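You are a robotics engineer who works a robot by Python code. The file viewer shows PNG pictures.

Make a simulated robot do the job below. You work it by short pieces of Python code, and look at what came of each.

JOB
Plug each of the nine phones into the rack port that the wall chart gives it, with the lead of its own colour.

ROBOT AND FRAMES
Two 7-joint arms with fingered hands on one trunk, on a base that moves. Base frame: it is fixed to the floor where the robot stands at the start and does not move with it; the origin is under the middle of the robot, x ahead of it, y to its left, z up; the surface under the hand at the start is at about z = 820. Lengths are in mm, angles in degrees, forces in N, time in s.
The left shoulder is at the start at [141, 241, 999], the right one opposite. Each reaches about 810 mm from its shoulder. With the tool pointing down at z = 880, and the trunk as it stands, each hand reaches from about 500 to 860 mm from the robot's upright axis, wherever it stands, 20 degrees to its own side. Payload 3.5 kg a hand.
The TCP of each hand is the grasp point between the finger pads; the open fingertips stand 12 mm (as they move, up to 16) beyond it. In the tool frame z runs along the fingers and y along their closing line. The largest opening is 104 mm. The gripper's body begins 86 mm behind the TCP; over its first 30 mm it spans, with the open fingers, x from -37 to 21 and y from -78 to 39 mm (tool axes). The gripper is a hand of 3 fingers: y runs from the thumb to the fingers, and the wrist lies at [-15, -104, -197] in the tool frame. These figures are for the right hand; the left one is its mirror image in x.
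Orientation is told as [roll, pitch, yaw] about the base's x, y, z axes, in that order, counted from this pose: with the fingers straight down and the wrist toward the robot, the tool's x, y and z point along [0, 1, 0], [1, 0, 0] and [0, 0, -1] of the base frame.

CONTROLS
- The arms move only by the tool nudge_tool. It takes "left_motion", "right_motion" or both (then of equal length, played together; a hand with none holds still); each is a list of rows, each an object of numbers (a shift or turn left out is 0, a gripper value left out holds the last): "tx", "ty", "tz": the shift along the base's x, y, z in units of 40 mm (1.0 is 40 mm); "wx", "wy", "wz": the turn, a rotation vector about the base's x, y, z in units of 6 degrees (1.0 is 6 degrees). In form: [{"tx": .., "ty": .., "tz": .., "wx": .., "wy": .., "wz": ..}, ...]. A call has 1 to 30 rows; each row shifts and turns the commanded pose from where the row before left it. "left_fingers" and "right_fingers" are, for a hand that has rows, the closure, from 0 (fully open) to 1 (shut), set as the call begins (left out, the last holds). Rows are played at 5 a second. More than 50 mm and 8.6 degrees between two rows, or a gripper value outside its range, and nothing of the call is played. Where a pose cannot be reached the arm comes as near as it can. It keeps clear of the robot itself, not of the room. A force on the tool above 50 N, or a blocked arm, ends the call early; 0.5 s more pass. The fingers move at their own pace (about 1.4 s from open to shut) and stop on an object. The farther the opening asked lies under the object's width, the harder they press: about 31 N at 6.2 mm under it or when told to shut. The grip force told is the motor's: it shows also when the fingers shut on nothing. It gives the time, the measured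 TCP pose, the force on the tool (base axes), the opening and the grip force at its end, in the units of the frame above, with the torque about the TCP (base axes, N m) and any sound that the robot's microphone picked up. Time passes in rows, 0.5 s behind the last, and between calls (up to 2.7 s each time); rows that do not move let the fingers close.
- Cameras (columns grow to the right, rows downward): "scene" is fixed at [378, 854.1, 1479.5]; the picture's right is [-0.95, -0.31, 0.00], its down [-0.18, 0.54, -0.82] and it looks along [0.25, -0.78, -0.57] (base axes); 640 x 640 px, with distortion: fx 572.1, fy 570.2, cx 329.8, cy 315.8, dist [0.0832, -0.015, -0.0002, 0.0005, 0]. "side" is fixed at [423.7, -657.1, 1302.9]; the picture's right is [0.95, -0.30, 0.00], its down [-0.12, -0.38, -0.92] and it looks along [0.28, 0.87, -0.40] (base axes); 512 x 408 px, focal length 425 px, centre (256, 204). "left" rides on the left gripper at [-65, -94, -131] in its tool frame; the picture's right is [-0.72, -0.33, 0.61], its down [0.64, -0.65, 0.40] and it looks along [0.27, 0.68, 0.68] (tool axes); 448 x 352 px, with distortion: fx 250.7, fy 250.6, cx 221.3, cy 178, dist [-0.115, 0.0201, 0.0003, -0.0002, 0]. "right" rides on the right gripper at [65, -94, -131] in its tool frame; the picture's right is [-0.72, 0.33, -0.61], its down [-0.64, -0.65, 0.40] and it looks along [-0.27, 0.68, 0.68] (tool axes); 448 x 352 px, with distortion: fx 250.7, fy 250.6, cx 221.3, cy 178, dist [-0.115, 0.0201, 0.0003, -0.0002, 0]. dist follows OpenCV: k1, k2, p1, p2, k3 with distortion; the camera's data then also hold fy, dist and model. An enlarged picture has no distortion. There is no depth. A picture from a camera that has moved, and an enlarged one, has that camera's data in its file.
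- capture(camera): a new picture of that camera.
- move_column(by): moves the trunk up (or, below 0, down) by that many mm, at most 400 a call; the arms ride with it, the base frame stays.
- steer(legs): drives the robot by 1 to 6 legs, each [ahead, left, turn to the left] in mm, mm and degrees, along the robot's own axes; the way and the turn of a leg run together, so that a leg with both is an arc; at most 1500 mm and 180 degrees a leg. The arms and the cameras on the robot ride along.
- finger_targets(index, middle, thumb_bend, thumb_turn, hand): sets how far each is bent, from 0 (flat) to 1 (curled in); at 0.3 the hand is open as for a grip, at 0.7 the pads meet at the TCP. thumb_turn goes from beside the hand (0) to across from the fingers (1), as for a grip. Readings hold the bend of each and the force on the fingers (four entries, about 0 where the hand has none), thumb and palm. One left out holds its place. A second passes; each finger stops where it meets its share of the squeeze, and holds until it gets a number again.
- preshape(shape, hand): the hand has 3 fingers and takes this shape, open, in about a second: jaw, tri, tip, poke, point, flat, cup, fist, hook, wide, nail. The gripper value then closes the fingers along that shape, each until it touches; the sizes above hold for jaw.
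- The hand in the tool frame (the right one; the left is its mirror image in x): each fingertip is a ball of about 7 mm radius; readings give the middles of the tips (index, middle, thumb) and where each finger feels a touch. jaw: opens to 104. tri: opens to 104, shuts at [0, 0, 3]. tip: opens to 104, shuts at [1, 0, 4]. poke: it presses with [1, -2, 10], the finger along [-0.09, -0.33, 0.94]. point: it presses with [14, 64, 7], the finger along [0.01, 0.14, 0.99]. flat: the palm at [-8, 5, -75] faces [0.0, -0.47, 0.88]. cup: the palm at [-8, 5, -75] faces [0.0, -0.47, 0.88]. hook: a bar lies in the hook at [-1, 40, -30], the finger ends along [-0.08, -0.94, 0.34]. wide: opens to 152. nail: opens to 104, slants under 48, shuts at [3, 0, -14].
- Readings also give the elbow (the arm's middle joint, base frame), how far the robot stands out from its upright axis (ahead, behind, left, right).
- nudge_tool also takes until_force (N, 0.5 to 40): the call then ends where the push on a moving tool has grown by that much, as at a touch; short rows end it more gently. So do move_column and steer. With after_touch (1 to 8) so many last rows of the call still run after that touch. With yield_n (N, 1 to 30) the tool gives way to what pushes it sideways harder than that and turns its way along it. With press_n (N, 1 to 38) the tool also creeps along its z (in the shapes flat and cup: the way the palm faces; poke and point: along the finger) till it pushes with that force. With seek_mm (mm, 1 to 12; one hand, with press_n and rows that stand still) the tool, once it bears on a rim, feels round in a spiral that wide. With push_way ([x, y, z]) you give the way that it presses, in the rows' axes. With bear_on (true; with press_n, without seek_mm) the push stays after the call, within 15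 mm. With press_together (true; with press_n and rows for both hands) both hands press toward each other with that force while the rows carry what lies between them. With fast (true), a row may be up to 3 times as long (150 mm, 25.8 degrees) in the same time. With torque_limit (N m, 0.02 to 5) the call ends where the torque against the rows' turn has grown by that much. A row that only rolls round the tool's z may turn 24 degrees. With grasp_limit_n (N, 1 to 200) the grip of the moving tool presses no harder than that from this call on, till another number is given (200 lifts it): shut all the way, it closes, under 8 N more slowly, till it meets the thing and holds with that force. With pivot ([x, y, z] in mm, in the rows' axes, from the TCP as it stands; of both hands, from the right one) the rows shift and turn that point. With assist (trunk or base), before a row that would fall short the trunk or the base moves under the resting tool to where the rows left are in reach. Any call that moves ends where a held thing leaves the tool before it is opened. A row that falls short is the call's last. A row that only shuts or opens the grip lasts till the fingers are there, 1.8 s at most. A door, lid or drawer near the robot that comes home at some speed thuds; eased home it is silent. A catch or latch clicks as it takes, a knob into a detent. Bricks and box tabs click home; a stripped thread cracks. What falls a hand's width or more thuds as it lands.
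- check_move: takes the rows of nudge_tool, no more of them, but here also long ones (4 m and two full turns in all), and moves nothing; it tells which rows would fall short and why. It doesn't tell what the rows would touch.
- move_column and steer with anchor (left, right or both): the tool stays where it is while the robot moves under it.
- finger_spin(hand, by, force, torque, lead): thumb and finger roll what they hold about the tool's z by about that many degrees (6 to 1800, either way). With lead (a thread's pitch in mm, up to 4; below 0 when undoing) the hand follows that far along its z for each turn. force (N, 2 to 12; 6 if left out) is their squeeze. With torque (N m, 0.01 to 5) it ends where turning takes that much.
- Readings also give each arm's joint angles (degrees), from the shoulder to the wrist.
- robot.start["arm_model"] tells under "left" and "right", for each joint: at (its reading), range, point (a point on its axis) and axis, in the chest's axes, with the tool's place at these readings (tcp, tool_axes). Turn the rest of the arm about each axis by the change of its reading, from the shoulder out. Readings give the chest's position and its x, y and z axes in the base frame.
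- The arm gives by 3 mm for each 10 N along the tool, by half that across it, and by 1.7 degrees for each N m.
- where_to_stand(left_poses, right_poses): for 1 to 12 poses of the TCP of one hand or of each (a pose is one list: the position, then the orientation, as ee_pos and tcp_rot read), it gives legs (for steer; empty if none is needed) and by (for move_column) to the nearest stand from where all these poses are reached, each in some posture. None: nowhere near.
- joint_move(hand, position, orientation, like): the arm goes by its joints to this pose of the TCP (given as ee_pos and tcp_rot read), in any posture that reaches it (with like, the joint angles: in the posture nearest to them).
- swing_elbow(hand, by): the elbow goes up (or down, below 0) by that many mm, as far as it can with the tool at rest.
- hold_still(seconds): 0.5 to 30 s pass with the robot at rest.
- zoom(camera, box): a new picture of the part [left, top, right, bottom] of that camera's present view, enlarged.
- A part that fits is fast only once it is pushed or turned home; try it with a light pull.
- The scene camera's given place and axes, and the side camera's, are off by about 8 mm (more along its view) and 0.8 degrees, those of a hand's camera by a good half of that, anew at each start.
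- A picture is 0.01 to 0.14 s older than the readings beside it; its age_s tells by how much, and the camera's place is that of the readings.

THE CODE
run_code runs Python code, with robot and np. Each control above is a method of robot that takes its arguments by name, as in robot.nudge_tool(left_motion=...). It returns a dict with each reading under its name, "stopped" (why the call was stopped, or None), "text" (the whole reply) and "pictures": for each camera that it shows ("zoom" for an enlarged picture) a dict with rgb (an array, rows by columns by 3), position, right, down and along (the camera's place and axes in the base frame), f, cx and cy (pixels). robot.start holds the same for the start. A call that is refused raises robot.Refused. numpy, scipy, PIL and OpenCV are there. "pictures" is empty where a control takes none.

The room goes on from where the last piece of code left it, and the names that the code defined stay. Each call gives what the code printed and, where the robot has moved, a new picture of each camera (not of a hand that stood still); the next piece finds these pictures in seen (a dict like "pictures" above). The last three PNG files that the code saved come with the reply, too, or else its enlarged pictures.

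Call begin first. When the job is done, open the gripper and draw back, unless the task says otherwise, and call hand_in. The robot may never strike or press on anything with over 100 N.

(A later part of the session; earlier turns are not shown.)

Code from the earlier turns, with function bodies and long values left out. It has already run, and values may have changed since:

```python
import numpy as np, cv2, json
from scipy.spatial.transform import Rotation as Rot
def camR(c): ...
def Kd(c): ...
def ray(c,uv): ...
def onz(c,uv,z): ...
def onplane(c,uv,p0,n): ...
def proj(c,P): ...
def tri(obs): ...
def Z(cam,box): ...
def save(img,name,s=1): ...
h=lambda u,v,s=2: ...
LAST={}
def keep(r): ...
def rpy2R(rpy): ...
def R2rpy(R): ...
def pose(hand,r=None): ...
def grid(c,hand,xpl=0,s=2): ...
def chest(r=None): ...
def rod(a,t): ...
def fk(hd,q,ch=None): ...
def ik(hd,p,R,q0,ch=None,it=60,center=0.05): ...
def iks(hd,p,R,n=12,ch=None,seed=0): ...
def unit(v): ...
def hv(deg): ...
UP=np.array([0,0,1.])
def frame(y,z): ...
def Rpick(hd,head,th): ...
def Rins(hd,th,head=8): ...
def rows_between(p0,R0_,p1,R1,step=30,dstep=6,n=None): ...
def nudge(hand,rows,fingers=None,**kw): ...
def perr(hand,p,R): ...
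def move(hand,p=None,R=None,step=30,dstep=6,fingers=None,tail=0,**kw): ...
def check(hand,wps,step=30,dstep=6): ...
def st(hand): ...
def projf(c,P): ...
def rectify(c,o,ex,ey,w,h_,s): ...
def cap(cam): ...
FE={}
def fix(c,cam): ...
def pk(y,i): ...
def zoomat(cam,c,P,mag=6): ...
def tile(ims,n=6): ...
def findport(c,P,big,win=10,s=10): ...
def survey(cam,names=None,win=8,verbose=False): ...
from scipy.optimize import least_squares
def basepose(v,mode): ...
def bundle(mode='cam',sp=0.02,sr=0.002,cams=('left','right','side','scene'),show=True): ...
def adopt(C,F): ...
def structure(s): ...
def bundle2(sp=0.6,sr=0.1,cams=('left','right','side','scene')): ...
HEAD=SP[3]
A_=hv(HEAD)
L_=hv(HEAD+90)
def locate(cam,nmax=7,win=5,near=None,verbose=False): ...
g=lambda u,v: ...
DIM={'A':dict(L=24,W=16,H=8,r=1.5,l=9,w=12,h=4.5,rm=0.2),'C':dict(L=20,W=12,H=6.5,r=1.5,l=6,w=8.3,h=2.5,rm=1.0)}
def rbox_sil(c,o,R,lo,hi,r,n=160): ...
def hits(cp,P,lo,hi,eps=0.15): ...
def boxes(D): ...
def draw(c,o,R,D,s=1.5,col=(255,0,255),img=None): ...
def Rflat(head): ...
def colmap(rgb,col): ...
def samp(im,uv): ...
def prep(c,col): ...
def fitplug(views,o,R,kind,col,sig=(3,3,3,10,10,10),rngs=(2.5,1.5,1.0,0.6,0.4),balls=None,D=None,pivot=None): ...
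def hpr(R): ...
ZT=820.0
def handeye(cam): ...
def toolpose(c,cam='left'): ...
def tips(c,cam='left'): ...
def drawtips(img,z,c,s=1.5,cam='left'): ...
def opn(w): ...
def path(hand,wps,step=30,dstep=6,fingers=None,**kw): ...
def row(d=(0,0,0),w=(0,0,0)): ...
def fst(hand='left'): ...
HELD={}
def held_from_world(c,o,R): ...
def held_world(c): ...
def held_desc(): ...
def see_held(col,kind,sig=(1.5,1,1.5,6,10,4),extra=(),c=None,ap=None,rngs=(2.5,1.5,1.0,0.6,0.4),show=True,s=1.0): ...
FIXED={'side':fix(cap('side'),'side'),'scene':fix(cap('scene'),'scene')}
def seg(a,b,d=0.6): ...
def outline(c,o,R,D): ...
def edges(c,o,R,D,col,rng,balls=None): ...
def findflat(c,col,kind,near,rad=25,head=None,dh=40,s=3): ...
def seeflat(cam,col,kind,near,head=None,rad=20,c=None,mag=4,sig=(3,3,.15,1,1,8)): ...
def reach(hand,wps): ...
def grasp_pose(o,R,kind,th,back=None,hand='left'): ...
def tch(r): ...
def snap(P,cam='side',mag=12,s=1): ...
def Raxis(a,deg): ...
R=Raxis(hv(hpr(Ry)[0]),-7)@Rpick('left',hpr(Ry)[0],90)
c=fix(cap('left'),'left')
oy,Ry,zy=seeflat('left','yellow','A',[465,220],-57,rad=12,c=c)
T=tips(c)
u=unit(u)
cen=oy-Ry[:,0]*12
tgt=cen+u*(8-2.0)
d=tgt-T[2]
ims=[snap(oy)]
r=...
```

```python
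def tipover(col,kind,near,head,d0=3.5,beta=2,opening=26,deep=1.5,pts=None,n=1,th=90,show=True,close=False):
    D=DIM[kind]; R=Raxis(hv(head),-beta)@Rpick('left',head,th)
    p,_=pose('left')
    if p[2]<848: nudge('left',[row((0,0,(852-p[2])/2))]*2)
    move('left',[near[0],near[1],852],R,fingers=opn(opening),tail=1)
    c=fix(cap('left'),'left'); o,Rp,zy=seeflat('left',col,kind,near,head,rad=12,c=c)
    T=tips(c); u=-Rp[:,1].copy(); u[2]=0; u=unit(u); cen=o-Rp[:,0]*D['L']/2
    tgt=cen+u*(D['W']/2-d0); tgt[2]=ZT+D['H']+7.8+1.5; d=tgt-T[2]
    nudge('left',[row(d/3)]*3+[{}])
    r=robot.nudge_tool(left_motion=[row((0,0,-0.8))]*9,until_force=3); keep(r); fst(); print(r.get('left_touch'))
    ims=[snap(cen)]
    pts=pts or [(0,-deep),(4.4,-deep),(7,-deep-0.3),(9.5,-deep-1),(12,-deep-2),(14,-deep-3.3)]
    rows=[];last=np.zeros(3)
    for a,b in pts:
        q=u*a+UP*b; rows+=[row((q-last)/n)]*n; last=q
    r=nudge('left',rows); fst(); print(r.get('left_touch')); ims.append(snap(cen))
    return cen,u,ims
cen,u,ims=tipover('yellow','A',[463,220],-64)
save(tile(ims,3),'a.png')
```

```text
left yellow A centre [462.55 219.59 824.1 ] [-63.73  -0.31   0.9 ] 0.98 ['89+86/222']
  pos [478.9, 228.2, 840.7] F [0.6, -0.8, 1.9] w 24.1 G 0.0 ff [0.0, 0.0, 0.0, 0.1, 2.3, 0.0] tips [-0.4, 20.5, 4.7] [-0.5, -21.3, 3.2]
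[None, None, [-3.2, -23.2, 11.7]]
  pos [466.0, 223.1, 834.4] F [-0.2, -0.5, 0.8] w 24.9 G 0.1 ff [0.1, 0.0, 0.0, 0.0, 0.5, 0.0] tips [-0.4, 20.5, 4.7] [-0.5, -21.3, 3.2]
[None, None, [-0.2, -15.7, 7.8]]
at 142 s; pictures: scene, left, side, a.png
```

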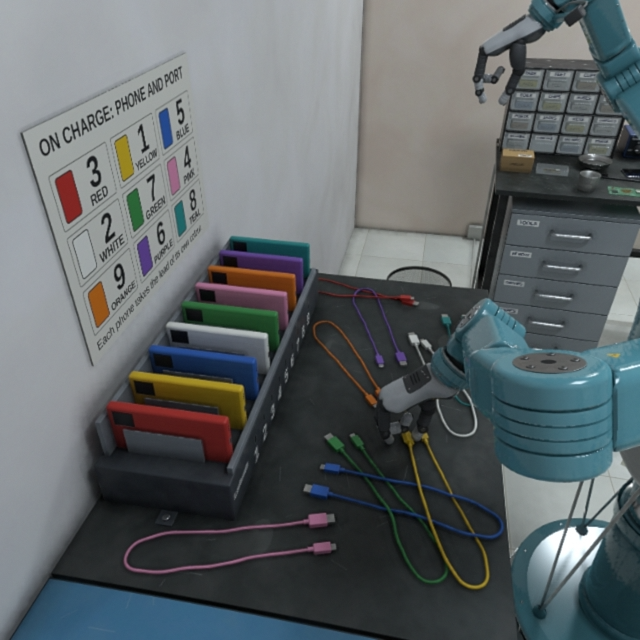

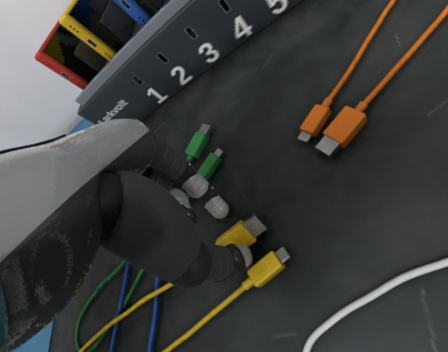

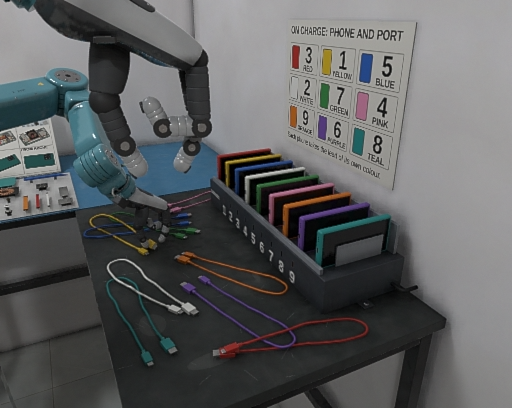

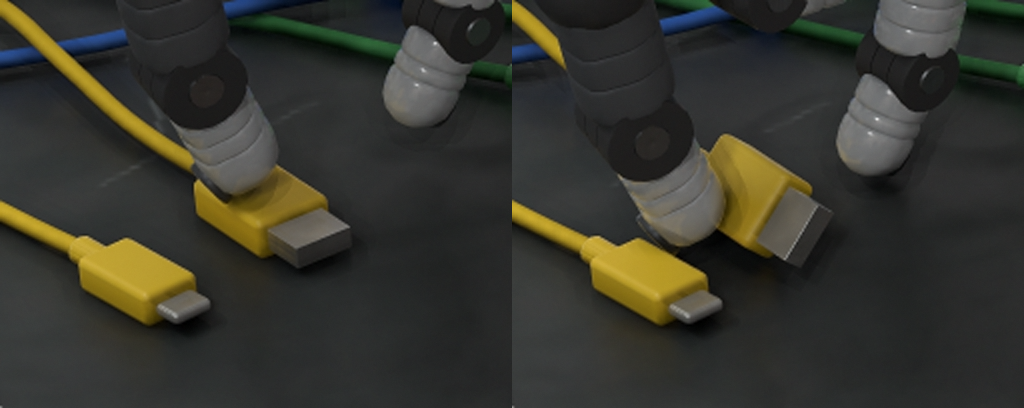

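```python
ims=[snap(cen)]; print(LAST['left_bend'])
r=keep(robot.finger_targets(index=0.70,hand='left')); fst(); print(r.get('left_touch'),r['left_bend'],r['left_shape']); ims.append(snap(cen))
r=keep(robot.finger_targets(index=0.76,hand='left')); fst(); print(r.get('left_touch'),r['left_bend']); ims.append(snap(cen))
save(tile(ims,3),'a.png')
```

```text
[0.59, 0.93, 0.6, 1.0]
  pos [466.1, 223.0, 834.5] F [-0.5, 0.3, 1.3] w 14.9 G 0.0 ff [0.1, 0.0, 0.0, 0.0, 0.6, 0.0] tips [-5.5, 8.1, 4.0] [-0.5, -21.3, 3.2]
[None, None, [-0.2, -15.9, 8.1]] [0.69, 0.93, 0.61, 1.0] fingers
  pos [466.2, 223.0, 834.2] F [-0.3, 1.2, -0.3] w 5.7 G 1.0 ff [1.2, 0.1, 0.1, 0.0, 1.3, 0.0] tips [-4.9, -2.1, -2.5] [0.1, -22.3, 3.1]
[[-3.3, -8.3, -1.6], None, [-1.5, -16.3, -0.4]] [0.74, 0.93, 0.62, 1.0]
at 144 s; pictures: scene, left, side, a.png
```

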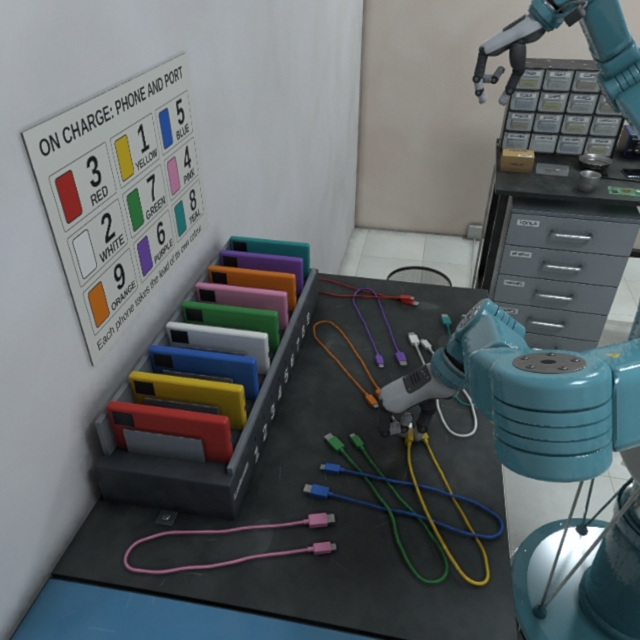

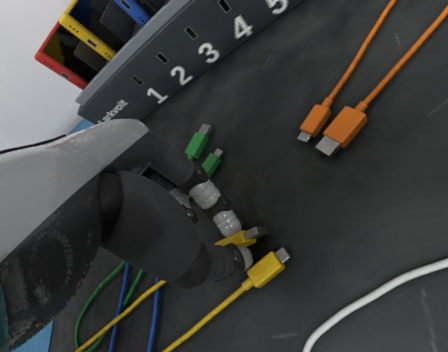

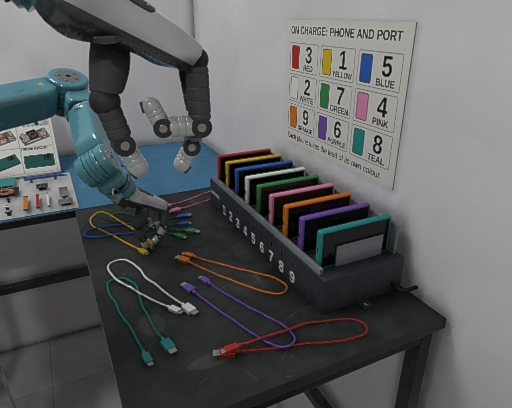

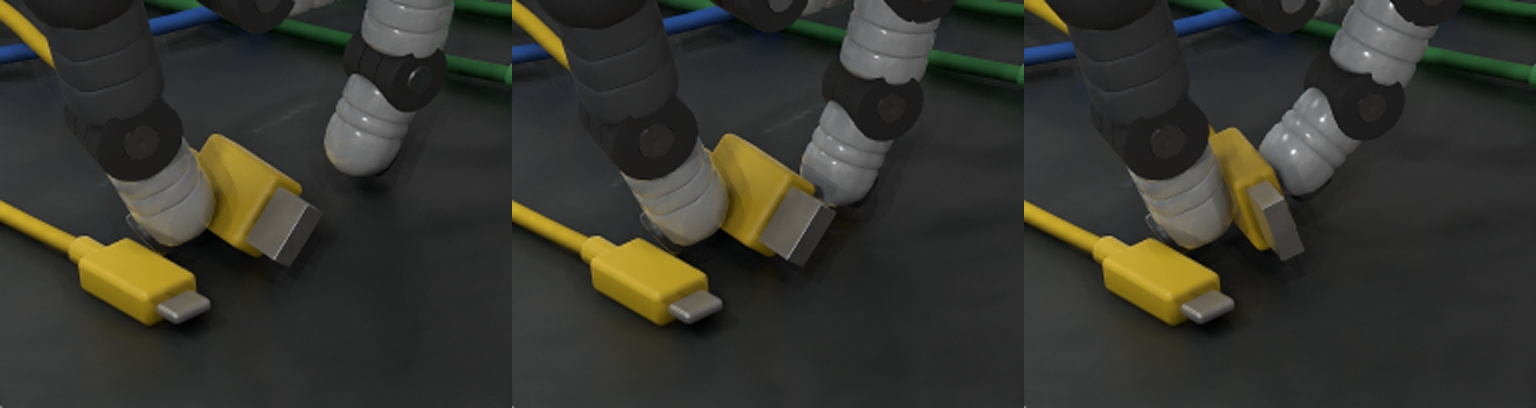

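```python
ims=[]
r=keep(robot.finger_targets(index=0.66,hand='left')); fst(); ims.append(snap(cen))
r=nudge('left',[row(u*1.5),row(UP*6),row(UP*10)]); fst(); print(r['left_shape']); ims.append(snap(cen))
r=keep(robot.hold_still(seconds=2)); ims.append(snap(cen))
save(tile(ims,3),'a.png')
```

```text
pos [466.2, 223.0, 834.3] F [-0.2, 0.2, -0.4] w 20.7 G 0.1 ff [0.0, 0.0, 0.0, 0.0, 0.0, 0.0] tips [-7.7, 11.8, 4.1] [-0.2, -22.5, 2.4]
  pos [464.8, 222.0, 849.3] F [1.1, 0.0, 0.6] w 21.4 G 0.0 ff [0.0, 0.0, 0.0, 0.0, 0.0, 0.1] tips [-5.5, 13.6, 4.4] [0.0, -22.6, 4.3]
fingers
at 149 s; pictures: scene, left, side, a.png
```

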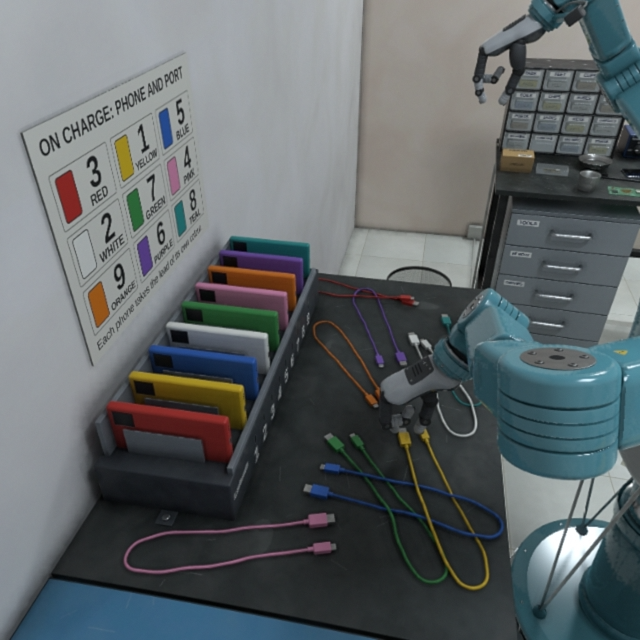

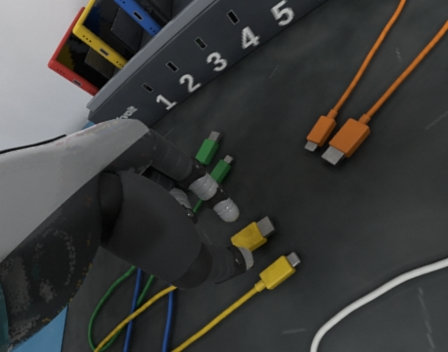

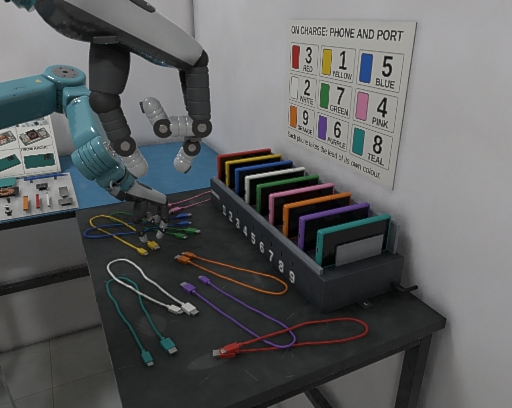

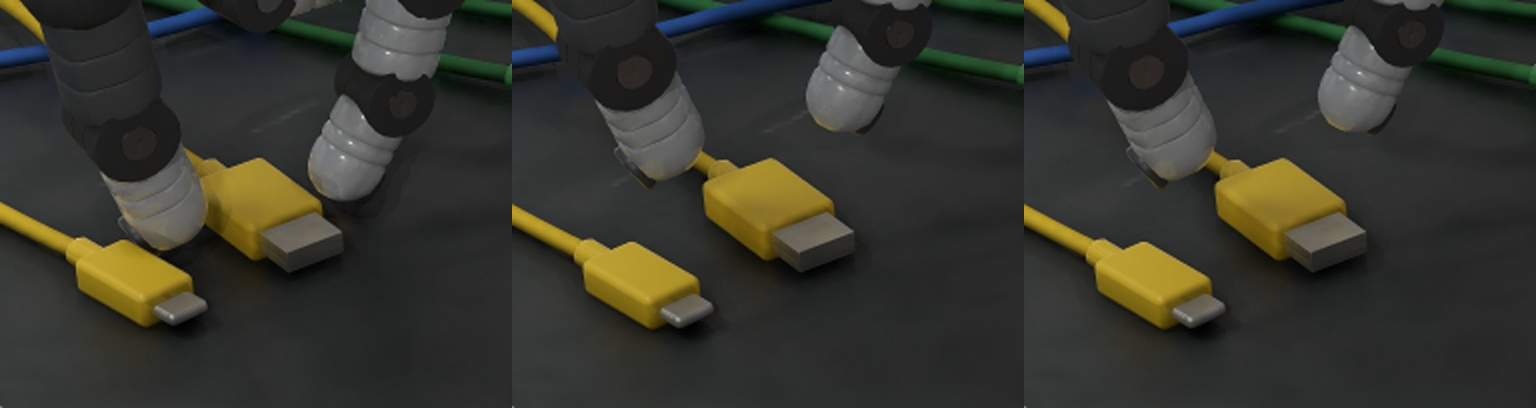

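```python
def best_tool(c,hand='left'):
    p1,R1=toolpose(c,hand); p2,R2=pose(hand); return (p1+p2)/2,R1,p1
def flip(col,kind,near,head,d0=2.5,b0=5,b1=0,opening=14,travel=12,hend=11.0,pen=2.2,th=90,back=None,out2=7,lim=5,rad=12,hand='left',z0=0.0):
    D=DIM[kind]; sg=1 if hand=='left' else -1; p,_=pose(hand)
    if p[2]<848: nudge(hand,[row((0,0,(852-p[2])/2))]*2)
    if LAST[hand+'_shape']!='tip': keep(robot.preshape(shape='tip',hand=hand))
    a=hv(head); R=Raxis(a,-sg*b0)@Rpick(hand,head,th)
    move(hand,np.array([near[0],near[1],849])-R@np.array([0,0,3.5]),R,fingers=opn(opening),tail=2)
    c=fix(cap(hand),hand); o,Rp,zy=seeflat(hand,col,kind,near,head,rad=rad,c=c)
    head=hpr(Rp)[0]; a=hv(head); u=-sg*np.cross(UP,a); back=D['L']/2 if back is None else back; cen=o-a*back
    pb,Rc,pc=best_tool(c,hand); tb=np.array([0,-(opening/2+7.8),3.2]); T=pc+Rc@tb; T[2]+=pb[2]-pc[2]
    R=Raxis(a,-sg*b0)@Rpick(hand,head,th); h0=D['H']+7.8-pen
    tgt=cen+u*(D['W']/2-d0); tgt[2]=ZT+h0+z0
    # thumb-ball path (position, tool rotation)
    W=[(tgt+UP*6,R,3),(tgt+UP*2,R,1),(tgt,R,2)]
    for f in (0.25,0.5,0.75,1.0):
        W.append((tgt+u*travel*f+UP*(hend-h0)*f**2.5,Raxis(a,-sg*(b0+(b1-b0)*f))@Rpick(hand,head,th),1))
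    rows=[];p0,R0_=T-Rc@tb,Rc
    for q,Rq,n in W:
        p1=q-Rq@tb; rows+=rows_between(p0,R0_,p1,Rq,n=n); p0,R0_=p1,Rq
    r=nudge(hand,rows); fst(hand); print(r.get(hand+'_touch')); ims=[snap(cen)]
    G=dict(cen=cen,u=u,a=a,ims=ims,kind=kind,col=col,back=back,hand=hand)
    if out2 is not None: shut(G,out2,lim)
    return G
def shut(G,out2=7,lim=5):
    hand=G['hand']
    r=nudge(hand,[row(G['u']*out2/2)]*2+[{}],fingers=1,grasp_limit_n=lim); fst(hand); print(r.get(hand+'_touch')); G['ims'].append(snap(G['cen']))
G=flip('yellow','A',[458,217],-66)
save(tile(G['ims'],3),'a.png')
```

```text
left yellow A centre [463.36 218.61 824.1 ] [-66.25  -0.19   1.03] 1.27 ['96+85/222']
  pos [458.7, 218.0, 834.3] F [-0.8, -1.0, -0.3] w 15.8 G 0.2 ff [0.0, 0.0, 0.0, 0.0, 0.1, 0.0] tips [0.2, 14.3, 4.5] [-0.1, -16.1, 2.2]
None
  pos [453.6, 215.1, 834.7] F [-0.6, -0.8, 0.3] w 6.8 G 4.7 ff [3.4, 0.0, 0.0, 0.0, 3.4, 0.0] tips [-1.0, 7.0, 3.8] [-0.4, -12.3, 3.5]
[[-0.4, 2.0, 2.7], None, [-1.1, -5.9, 3.4]]
at 154 s; pictures: scene, left, side, a.png
```

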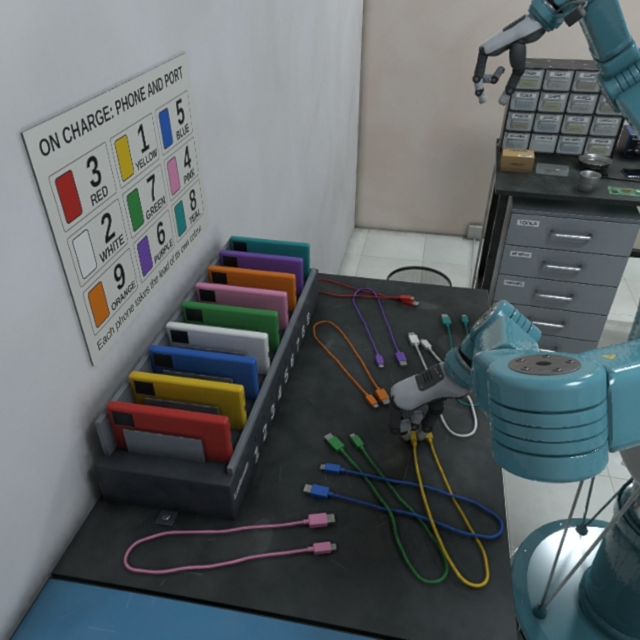

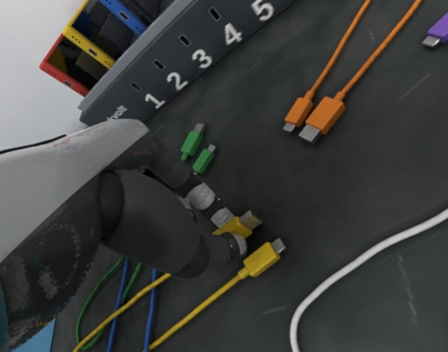

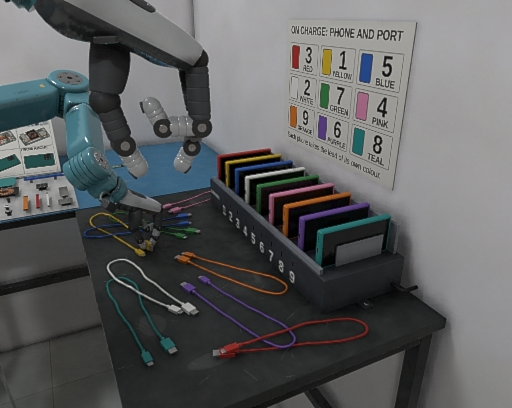

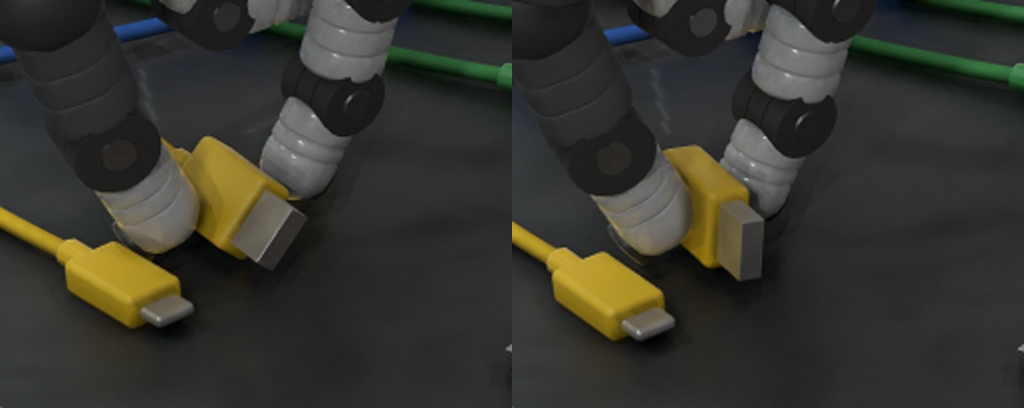

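```python
def held_desc():
    R=HELD['R']; a=R[:,0]
    th=np.degrees(np.arctan2(-a[0],a[2])); yaw=np.degrees(np.arcsin(a[1])); roll=np.degrees(np.arcsin(R[1,1]))
    pin=R.T@(np.array([0,0,3.7])-HELD['o'])
    return 'theta %.1f skew %.1f roll %.1f pinch in plug %s'%(th,yaw,roll,pin)
def Redge(head):
    a=hv(head); return np.array([a,UP,np.cross(a,UP)]).T
def hpe(R):
    a=R[:,0]; return np.array([np.degrees(np.arctan2(a[1],a[0])),np.degrees(np.arcsin(a[2])),np.degrees(np.arcsin(R[2,2]))])
def init_held(G):
    c=fix(cap('left'),'left'); p,Rt=toolpose(c); t=np.array(LAST['left_fingertips']); mid=(t[0]+t[2])/2; mid=np.array([0,mid[1]+0.6,3.7])
    R=Redge(np.degrees(np.arctan2(G['a'][1],G['a'][0]))); m=p+Rt@mid
    o=m+R[:,0]*G['back']; o[2]=ZT+DIM[G['kind']]['W']/2+0.5
    held_from_world(c,o,R); HELD['col']=G['col']; HELD['kind']=G['kind']
def see_held(sig=(1.5,1.5,1,5,5,8),extra=('side',),c=None,ap=None,rngs=(2.5,1.5,1.0,0.6,0.4),show=True,s=1.0):
    col,kind=HELD['col'],HELD['kind']
    if c is None: c=fix(cap('left'),'left'); ap=lambda z:fix(z,'left')
    o,R=held_world(c); D=DIM[kind]; cen=o+R[:,0]*(-4)
    vs=[ap(zoomat('left',c,cen,4.5))]
    for e in extra:
        if isinstance(e,str): vs.append(fix(zoomat(e,FIXED[e],cen,6),e))
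        else: vs.append(e[0](zoomat('right',e[1],cen,e[2] if len(e)>2 else 5)))
    T=tips(c); Rt=toolpose(c)[1]; balls=[(T[0],7.5),(T[2],9),(T[2]+Rt@np.array([0,-5,-7]),9),(T[2]+Rt@np.array([0,-10,-14]),10.5),(T[0]+Rt@np.array([0,5,-8]),8)]
    pv=R.T@((T[0]+T[2])/2-o)
    o,R,info=fitplug(vs,o,R,kind,col,sig=sig,balls=balls,rngs=rngs,pivot=pv); held_from_world(c,o,R)
    print(' held',held_desc(),info,'| world',o,hpe(R))
    ims=[draw(v,o,R,D,s) for v in vs]
    if show: save(tile(ims,3),'held.png')
    return o,R,ims,c
init_held(G); o,R_,im0,c=see_held(show=False)
nudge('left',[row((0,0,10))]*3); fst()
o,R_,im1,c=see_held(show=False)
path('left',[([520,215,870],Rpick('left',-30,90)),([600,250,860],Rpick('left',0,90))],step=15); fst(); st('left')
o,R_,im2,c=see_held(show=False)
save(tile(im0+im1+im2,2),'a.png')
```

```text
held theta 91.3 skew -4.7 roll 11.1 pinch in plug [-12.62   2.63  -1.48] ['40+74/221', '32+40/223'] | world [455.49 202.34 829.25] [-70.9    1.18  11.22]
  pos [453.4, 215.7, 865.1] F [-0.3, -0.5, -1.1] w 5.1 G 4.5 ff [4.1, 0.1, 0.1, 0.1, 4.1, 0.1] tips [-1.0, 7.0, 3.8] [-0.4, -12.3, 3.5]
 held theta 88.8 skew -3.5 roll 3.0 pinch in plug [-11.69   3.01  -0.59] ['42+70/220', '29+43/222'] | world [454.87 204.09 858.18] [-69.53  -1.37   3.16]
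  pos [599.2, 250.3, 860.9] F [0.2, 0.2, -0.2] w 5.3 G 5.2 ff [4.2, 0.0, 0.1, 0.1, 4.0, 0.0] tips [-1.0, 7.0, 3.8] [-0.4, -12.3, 3.5]
left [599.2 250.3 860.9] z [-0. -0. -1.] y [ 0.  1. -0.] q [104.8, 22.1, -107.7, 71.8, -106.3, 103.3, -41.3] F [0.2, 0.2, -0.2] w 5.3 5.2
 held theta 92.3 skew -6.1 roll 9.3 pinch in plug [-13.34   1.31  -2.42] ['56+73/221', '25+23/197'] | world [611.62 246.53 854.98] [-6.07  2.26  9.14]
at 159 s; pictures: scene, left, side, a.png
```

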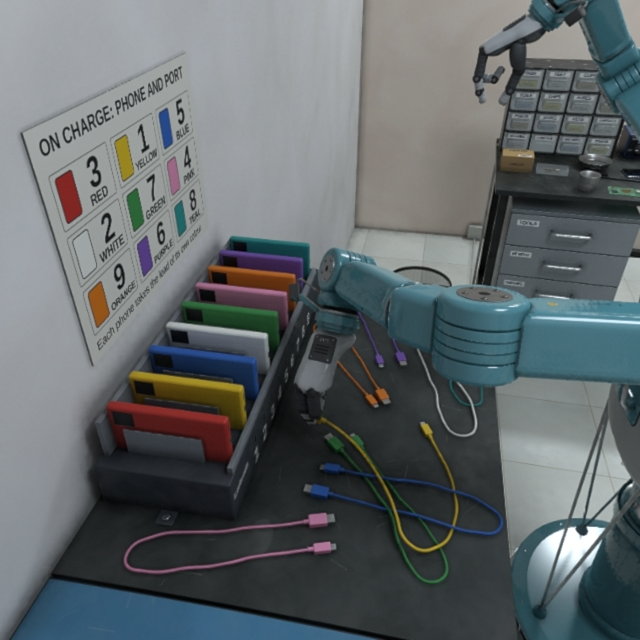

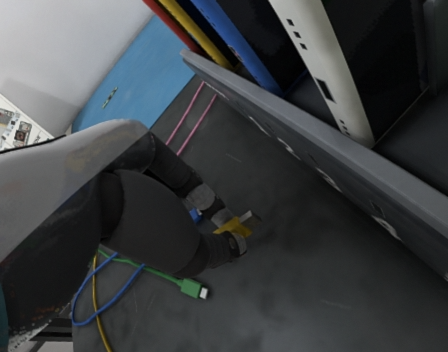

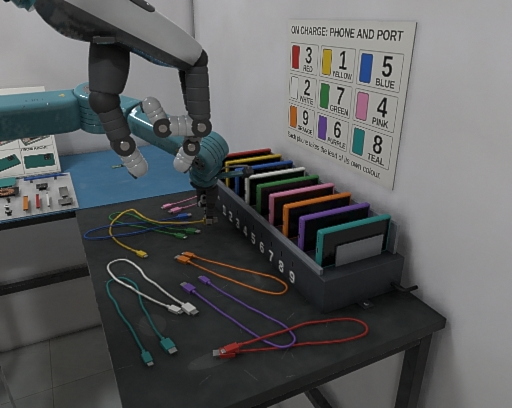

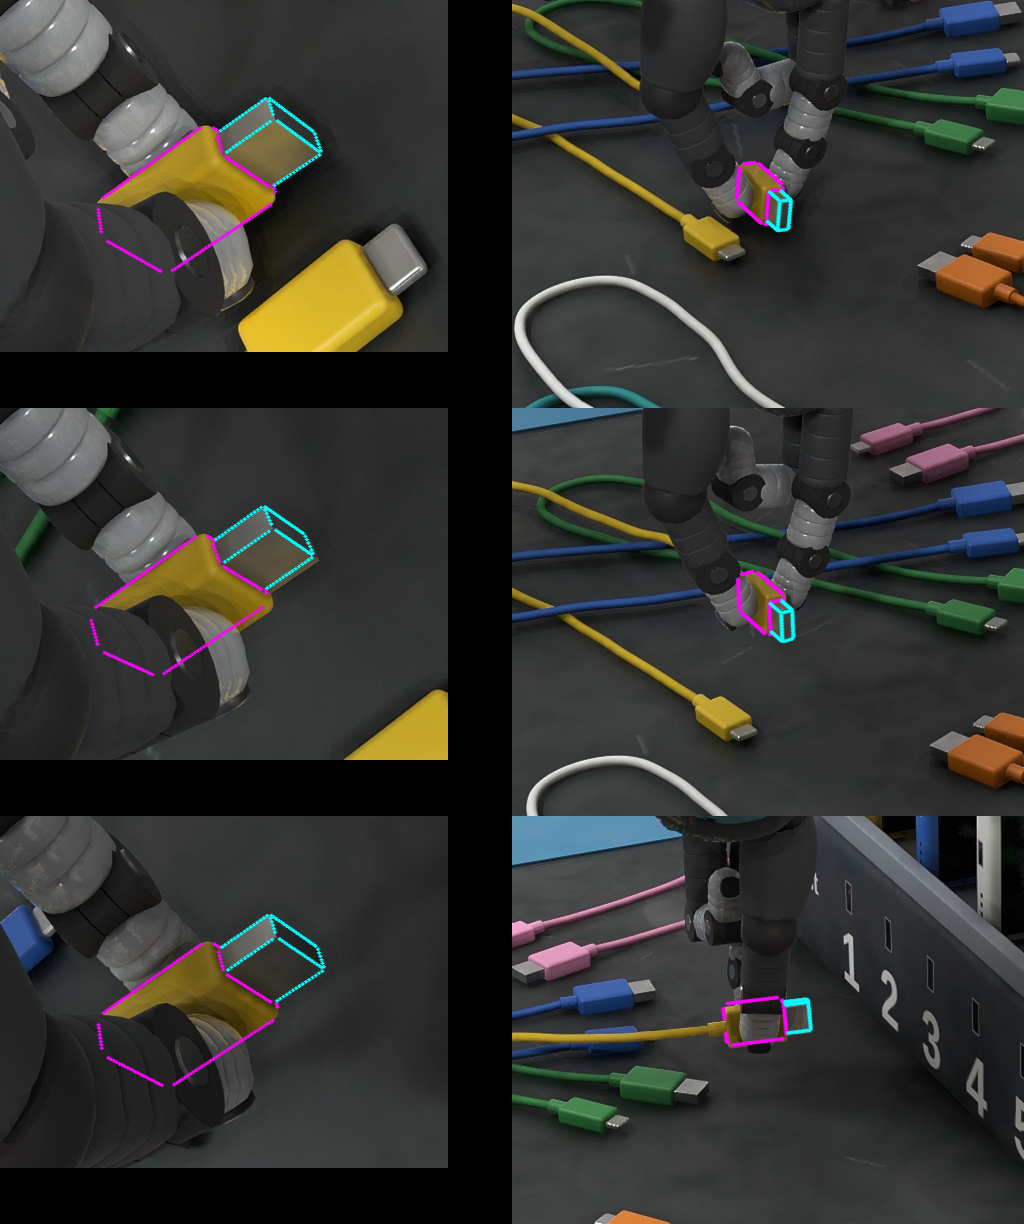

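```python
SPH=[('thumb',0,-11,3,8),('thIP',0,-24,-13,10),('thMCP',-5,-42,-45,12),('thB',-5,-38,-75,16),('index',0,10,4,7),('iDIP',-4,20,-10,8),('iPIP',-8,30,-32,8.5),('iMCP',-12,28,-72,11),
     ('mPIP',15,33,-27,8.5),('mDIP',12,3,-27,8),('mMCP',15,28,-70,11),('palm1',0,5,-85,27),('palm2',3,-25,-105,30),('palm3',8,-55,-130,34),('palm4',12,-80,-165,38),('wrist',15,-104,-197,52),('cam',-69,-100,-138,20),('stalk',-35,-105,-165,15)]
def boxd(q,lo,hi):
    d=np.maximum(np.array(lo)-q,q-np.array(hi)); return np.linalg.norm(np.maximum(d,0),axis=-1)+np.minimum(d.max(-1),0)
def clear(hand,p,R):
    C=np.array([s[1:4] for s in SPH],float); rad=np.array([s[4] for s in SPH],float)
    if hand=='right': C[:,0]*=-1
    W=p+C@R.T; d=W-FE['5']; q=np.stack([d@A_,d@L_,W[:,2]],-1)
    ds={'rack':boxd(q,[0,-280,800],[180,280,903]),'phones':boxd(q,[9,-247,800],[180,247,968]),'wall':185-q[:,0],'table':q[:,2]-ZT}
    out=[]
    for k,v in ds.items():
        v=v-rad
        if k=='table': v[[0,1,4,5]]=99
        i=int(np.argmin(v)); out.append((round(float(v[i]),1),SPH[i][0],k))
    return min(out)
def clearpath(hand,wps):
    p0,R0_=pose(hand); m=(1e9,)
    for p,R in wps:
        p=np.array(p,float); rv=Rot.from_matrix(R@R0_.T).as_rotvec()
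        for t in np.linspace(0.1,1,10): m=min(m,clear(hand,p0+(p-p0)*t,Rot.from_rotvec(rv*t).as_matrix()@R0_))
        p0,R0_=p,R
    return m
def go(hand,wps,minc=8,**kw):
    m=clearpath(hand,wps)
    if m[0]<minc: raise RuntimeError('clearance %s'%(m,))
    if not reach(hand,wps): raise RuntimeError('reach')
    r=path(hand,wps,**kw)
    if r['stopped']: raise RuntimeError('stopped')
    return r
def fitplug(views,o,R,kind,col,sig=(3,3,3,10,10,10),rngs=(2.5,1.5,1.0,0.6,0.4),balls=None,D=None,pivot=None,vsig=None):
    """vsig: for each view how far (mm) its camera may be off; the prior pose is tied to the first view"""
    D=D or DIM[kind]; o0=np.array(o,float);R0_=R.copy(); sig=np.array(sig,float); nv=len(views); x=np.zeros(6+3*nv)
    vs=np.array(vsig if vsig is not None else [1e-3]*nv,float); sg=np.r_[sig,np.repeat(vs,3)]
    pv=np.array([-D['L']/2,0,0]) if pivot is None else np.array(pivot,float)
    def un(x):
        x=x*sg; Rn=R0_@Rot.from_rotvec(x[3:6],degrees=True).as_matrix(); T=x[6:].reshape(nv,3)
        return o0+T[0]+R0_@(pv+x[:3])-Rn@pv,Rn,T
    for rng in rngs:
        o,R,T=un(x); E=[edges(c,o-t,R,D,col,rng,None if balls is None else [(b+T[0]-t,rd) for b,rd in balls]) for c,t in zip(views,T)]
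        def res(x):
            o,R,T=un(x); out=[]
            for c,t,(P,q,n,s,k,_) in zip(views,T,E):
                if len(P): out.append(np.sum((projf(c,o-t+P@R.T)-q)*n,1)/s/np.hypot(max(0.1,rng*0.3),0.4/s))
            return np.concatenate(out+[np.zeros(0)])
        def full(x):
            r=res(x); return np.r_[np.sign(r)*np.sqrt(np.log1p(r*r))*0.6,x]
        x=least_squares(full,x).x
    o,R,T=un(x); info=[]
    for c,t,(P,q,n,s,k,N) in zip(views,T,E):
        e=np.abs(np.sum((projf(c,o-t+P@R.T)-q)*n,1)/s) if len(P) else np.zeros(0); info.append('%d+%d/%d'%(((e<0.25)&(k==0)).sum(),((e<0.25)&(k==1)).sum(),N))
    fitplug.T=T
    return o,R,info
def see_held(sig=(1.5,1.5,1,5,5,8),extra=('side',),c=None,ap=None,rngs=(2.5,1.5,1.0,0.6,0.4),show=True,s=1.0,csig=0.6):
    col,kind=HELD['col'],HELD['kind']
    if c is None: c=fix(cap('left'),'left'); ap=lambda z:fix(z,'left')
    o,R=held_world(c); D=DIM[kind]; cen=o+R[:,0]*(-4)
    vs=[ap(zoomat('left',c,cen,4.5))]; vsig=[csig]
    for e in extra:
        if isinstance(e,str): vs.append(fix(zoomat(e,FIXED[e],cen,6),e)); vsig.append(0.2)
        else: vs.append(e[0](zoomat('right',e[1],cen,e[2] if len(e)>2 else 5))); vsig.append(0.15)
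    T=tips(c); Rt=toolpose(c)[1]; balls=[(T[0],7.5),(T[2],9),(T[2]+Rt@np.array([0,-5,-7]),9),(T[2]+Rt@np.array([0,-10,-14]),10.5),(T[0]+Rt@np.array([0,5,-8]),8)]
    pv=R.T@((T[0]+T[2])/2-o)
    o,R,info=fitplug(vs,o,R,kind,col,sig=sig,balls=balls,rngs=rngs,pivot=pv,vsig=vsig); TT=fitplug.T; held_from_world(c,o-TT[0],R)
    print(' held',held_desc(),info,'| world',o,hpe(R))
    ims=[draw(v,o-t,R,D,s) for v,t in zip(vs,TT)]
    if show: save(tile(ims,3),'held.png')
    return o,R,ims,c
def set_theta(th):
    """guess: the plug has turned about the pinch line to this theta"""
    a=HELD['R'][:,0]; cur=np.degrees(np.arctan2(-a[0],a[2])); Q=Raxis([0,1,0],cur-th); pv=np.array([0,0,3.7])
    HELD['o']=pv+Q@(HELD['o']-pv); HELD['R']=Q@HELD['R']
print(clear('left',*pose('left')))
o,R_,im0,c=see_held(show=False)
go('left',[([580,210,865],Rpick('left',0,85)),([580,205,850],Rpick('left',0,57))],step=15); st('left')
o,R_,im1,c=see_held(show=False); ims=[snap(o)]
r=nudge('left',[row((0,0,-1.5))]*14,until_force=4); fst(); print(r.get('left_touch')); ims.append(snap(o-UP*15))
save(tile(im1+ims,2),'a.png')
```

```text
(20.4, 'cam', 'phones')
 held theta 91.9 skew -5.7 roll 8.8 pinch in plug [-13.22   1.3   -2.44] ['70+76/220', '30+59/188'] | world [611.73 246.07 854.  ] [-5.63  1.87  8.65]
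left [580.5 204.  847.6] z [ 0.55 -0.01 -0.84] y [ 0.01  1.   -0.  ] q [105.3, 24.0, -116.6, 102.1, -126.2, 99.2, 4.1] F [-0.1, -0.9, -0.5] w 5.3 5.0
 held theta 89.6 skew -6.3 roll 8.0 pinch in plug [-13.12   1.45  -2.  ] ['67+65/220', '46+46/199'] | world [593.77 200.   850.61] [-7.73 32.53  3.33]
STOPPED: stopped in row 14 (left hand): the force on the tool changed by as much as was asked; the commanded pose now lies on the row's line, as far along as the tool got
  pos [580.4, 204.6, 832.1] F [-0.8, -0.6, 1.0] w 4.3 G 4.8 ff [2.7, 0.0, 0.0, 0.0, 3.3, 0.0] tips [-2.1, 5.3, 3.8] [-0.7, -9.7, 1.9]
[[-1.8, 0.7, 3.4], None, [-0.7, -8.6, 3.6]]
at 164 s; pictures: scene, left, side, a.png
```

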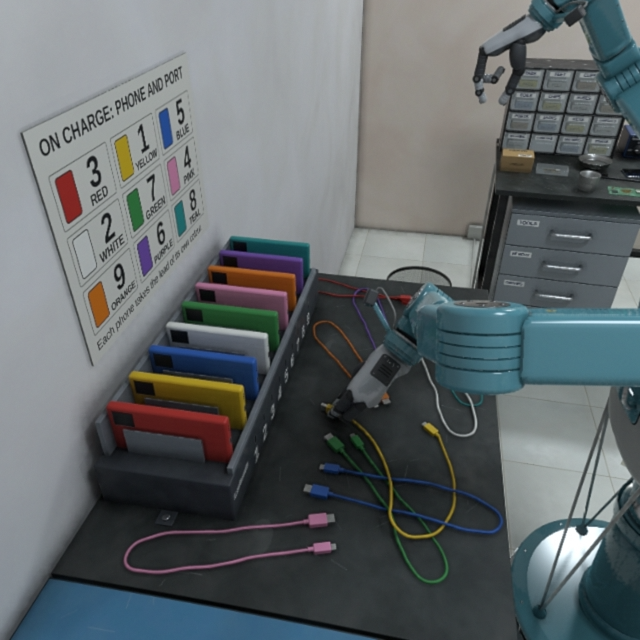

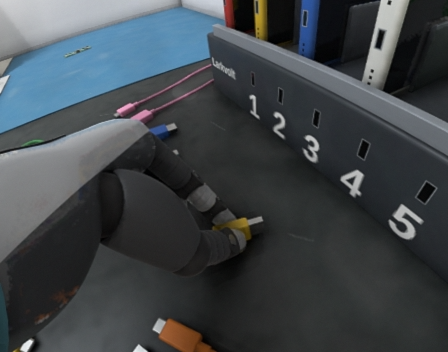

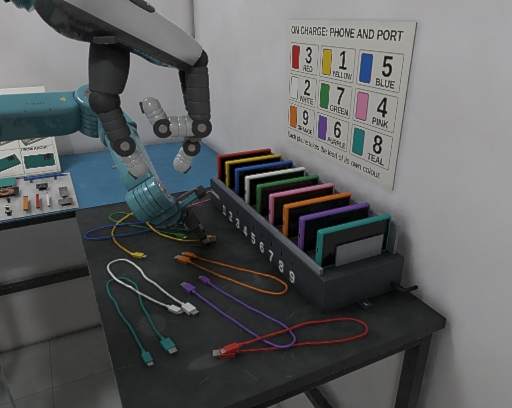

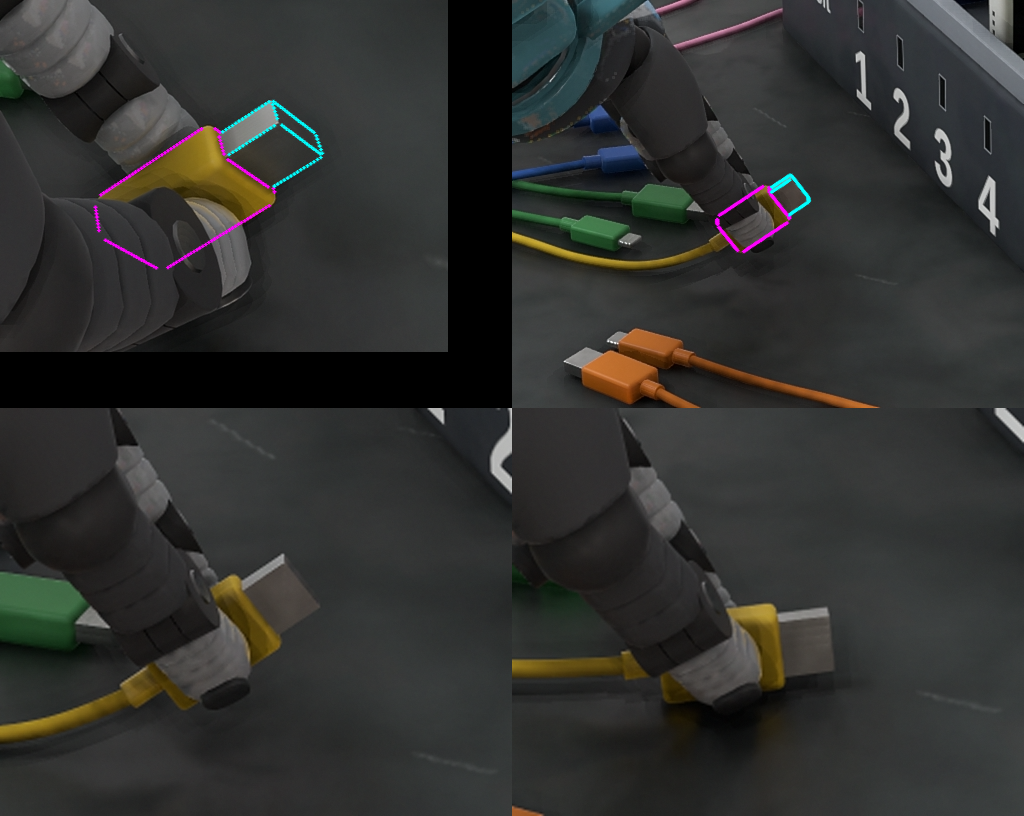

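```python
def tool_for(o,R):
    Rt=R@HELD['R'].T; return o-Rt@HELD['o'],Rt
def want(port,gap):
    return FE[port]-A_*(DIM[HELD['kind']]['l']+gap),Redge(HEAD)
def rel(port,o,R):
    t=o+R[:,0]*DIM[HELD['kind']]['l']-FE[port]; e=Rot.from_matrix(R@Redge(HEAD).T).as_rotvec(degrees=True)
    return np.array([t@A_,t@L_,t[2]]),np.array([e@A_,e@L_,e[2]])
def measure(port,sig=(1,1,0.7,3,3,4),rngs=(1.5,1.0,0.6,0.4),extra=('side',),s=1.0):
    ap,c=locate('left',nmax=5,near=FE[port],verbose=True)
    o,R,ims,c=see_held(c=c,ap=ap,sig=sig,rngs=rngs,show=False,csig=0.35,extra=extra,s=s)
    t,e=rel(port,o,R); print('  tip vs port (in,left,up)',t,'turn (roll,pitch down,yaw)',e); return o,R,ims,t,e
def correct(port,gap,o,R,n=2):
    """relative move that takes the measured plug pose to the wanted one"""
    o1,R1=want(port,gap); Rt0=R@HELD['R'].T; p0=o-Rt0@HELD['o']; p1,Rt1=tool_for(o1,R1)
    n=max(n,int(np.ceil(np.linalg.norm(p1-p0)/8)),int(np.ceil(np.linalg.norm(Rot.from_matrix(Rt1@Rt0.T).as_rotvec(degrees=True))/4)))
    return nudge('left',rows_between(p0,Rt0,p1,Rt1,n=n)+[{}])
nudge('left',[{}]*2,fingers=1,grasp_limit_n=22); fst()
nudge('left',[row((0,0,12))]*3); fst()
set_theta(58); o,R_,im0,c=see_held(show=False,sig=(2,2,1,5,5,8))
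p,Rt=tool_for(*want('1',15)); print(p,clear('left',*tool_for(*want('1',-10))))
go('left',[(p-A_*25+UP*5,Rt),(p,Rt)],step=15,tail=0) if False else go('left',[(p-A_*25+UP*5,Rt),(p,Rt)],step=15); st('left')
o,R_,im1,t,e=measure('1',rngs=(2.5,1.5,1,0.6,0.4))
save(tile(im0+im1,2),'a.png')
```

```text
pos [581.0, 203.9, 833.0] F [1.1, 1.1, 3.0] w 2.0 G 22.3 ff [20.4, 0.1, 0.0, 0.1, 23.9, 0.1] tips [-2.1, 3.5, 3.2] [3.3, -6.6, 1.8]
  pos [583.1, 204.0, 867.6] F [0.5, 0.7, 0.1] w 1.8 G 21.7 ff [20.7, 0.0, 0.0, 0.1, 20.7, 0.1] tips [-2.1, 3.5, 3.2] [3.2, -7.9, 2.3]
 held theta 58.0 skew -12.6 roll -3.8 pinch in plug [-12.27  -0.55  -1.4 ] ['6+22/197', '13+58/172'] | world [594.29 199.18 864.61] [-12.87   0.96  -4.1 ]
[620.5  325.09 870.24] (2.2, 'thumb', 'rack')
left [618.  325.1 869.8] z [ 0.5   0.14 -0.86] y [-0.36  0.93 -0.06] q [106.4, 33.4, -113.0, 86.6, -118.9, 97.8, -2.2] F [-1.3, -0.5, 0.0] w 0.0 22.1
locate left ['1', '2', 'yellow', 'blue', 'red'] [ 0.51 -0.5  -0.31 -0.03 -0.03 -0.14] max res 0.02
 held theta 61.5 skew -12.0 roll -3.1 pinch in plug [-13.02  -1.32  -1.26] ['1+0/171', '0+9/184'] | world [632.4  326.71 868.95] [ 9.29  3.14 -0.11]
  tip vs port (in,left,up) [-17.19   1.3    1.87] turn (roll,pitch down,yaw) [ 0.15 -3.14  1.13]
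at 170 s; pictures: scene, left, side, a.png
```

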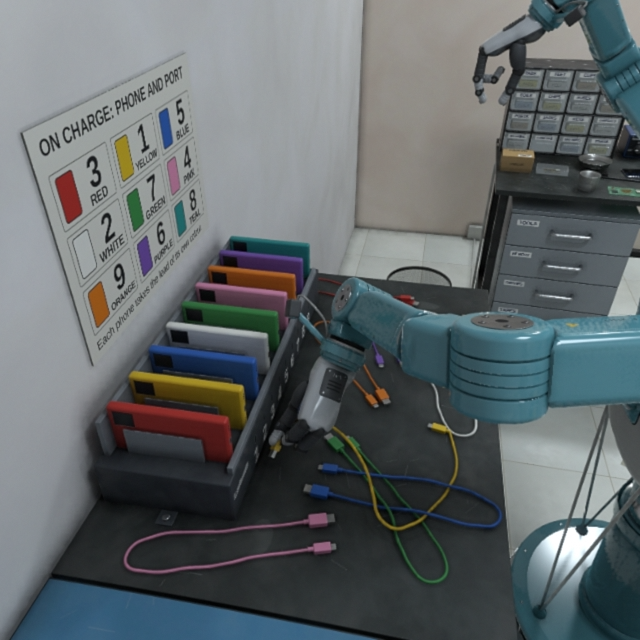

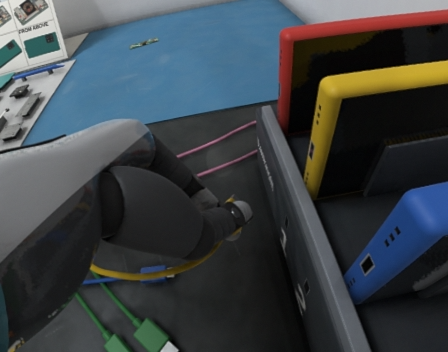

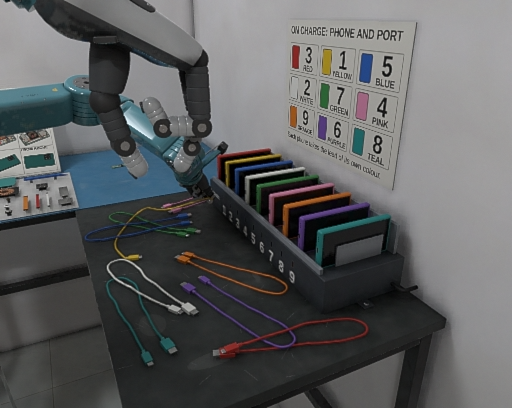

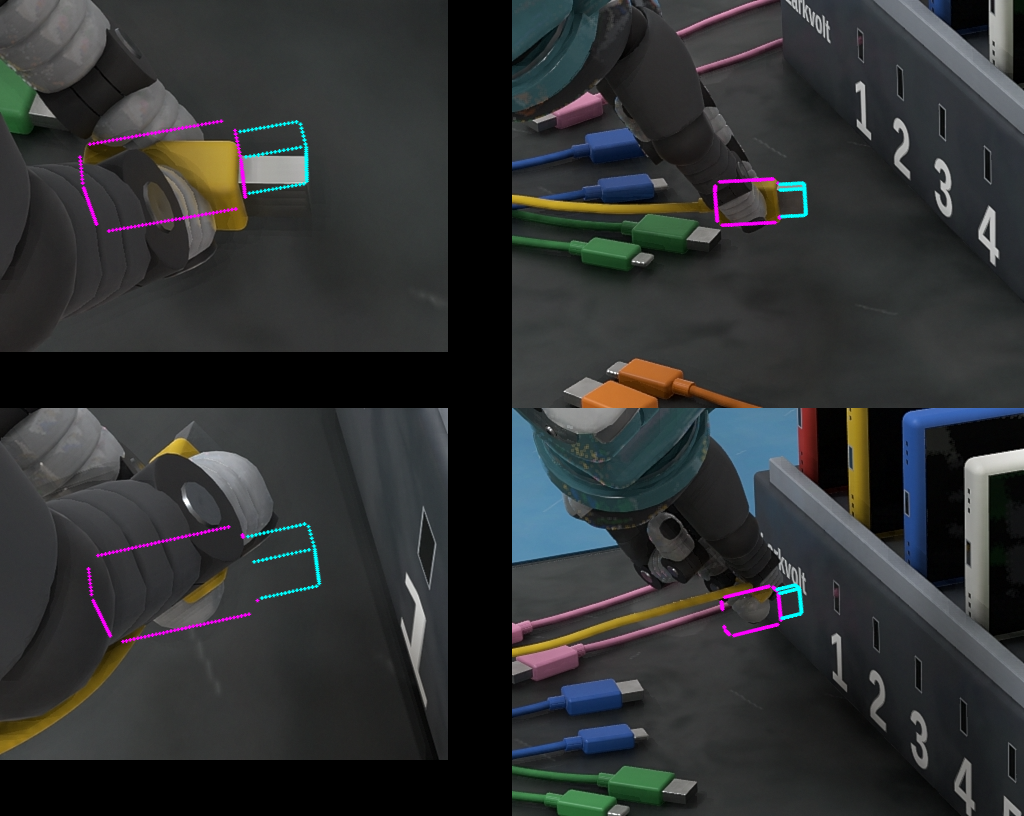

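```python
fst(); print(LAST.get('left_touch'))
a=Z('scene',[240,410,320,490])['rgb']
p,Rt=pose('left')
r=nudge('left',rows_between(p,Rt,np.array([600,280,850]),Rt,n=4),fingers=1,grasp_limit_n=6); fst(); print(r.get('left_touch'))
b=Z('scene',[260,385,340,465])['rgb']
save(tile([a,b],2),'a.png')
```

```text
pos [618.0, 325.1, 869.8] F [-1.3, -0.5, 0.0] w 0.0 G 22.1 ff [22.6, 0.0, 0.0, 0.1, 25.3, 0.0] tips [-2.8, -3.6, 1.6] [-15.1, 1.7, -0.6]
[[-4.0, 1.9, -5.1], None, [-12.0, -2.1, -2.8]]
  pos [598.9, 279.8, 850.5] F [0.2, -0.3, 0.2] w 0.0 G 6.2 ff [13.9, 0.0, 0.1, 0.1, 14.2, 0.0] tips [-2.2, -0.5, 3.6] [-14.4, -1.0, -0.4]
[[-4.3, 0.9, 0.6], None, [-13.2, -1.1, 1.0]]
at 171 s; pictures: scene, left, side, a.png
```

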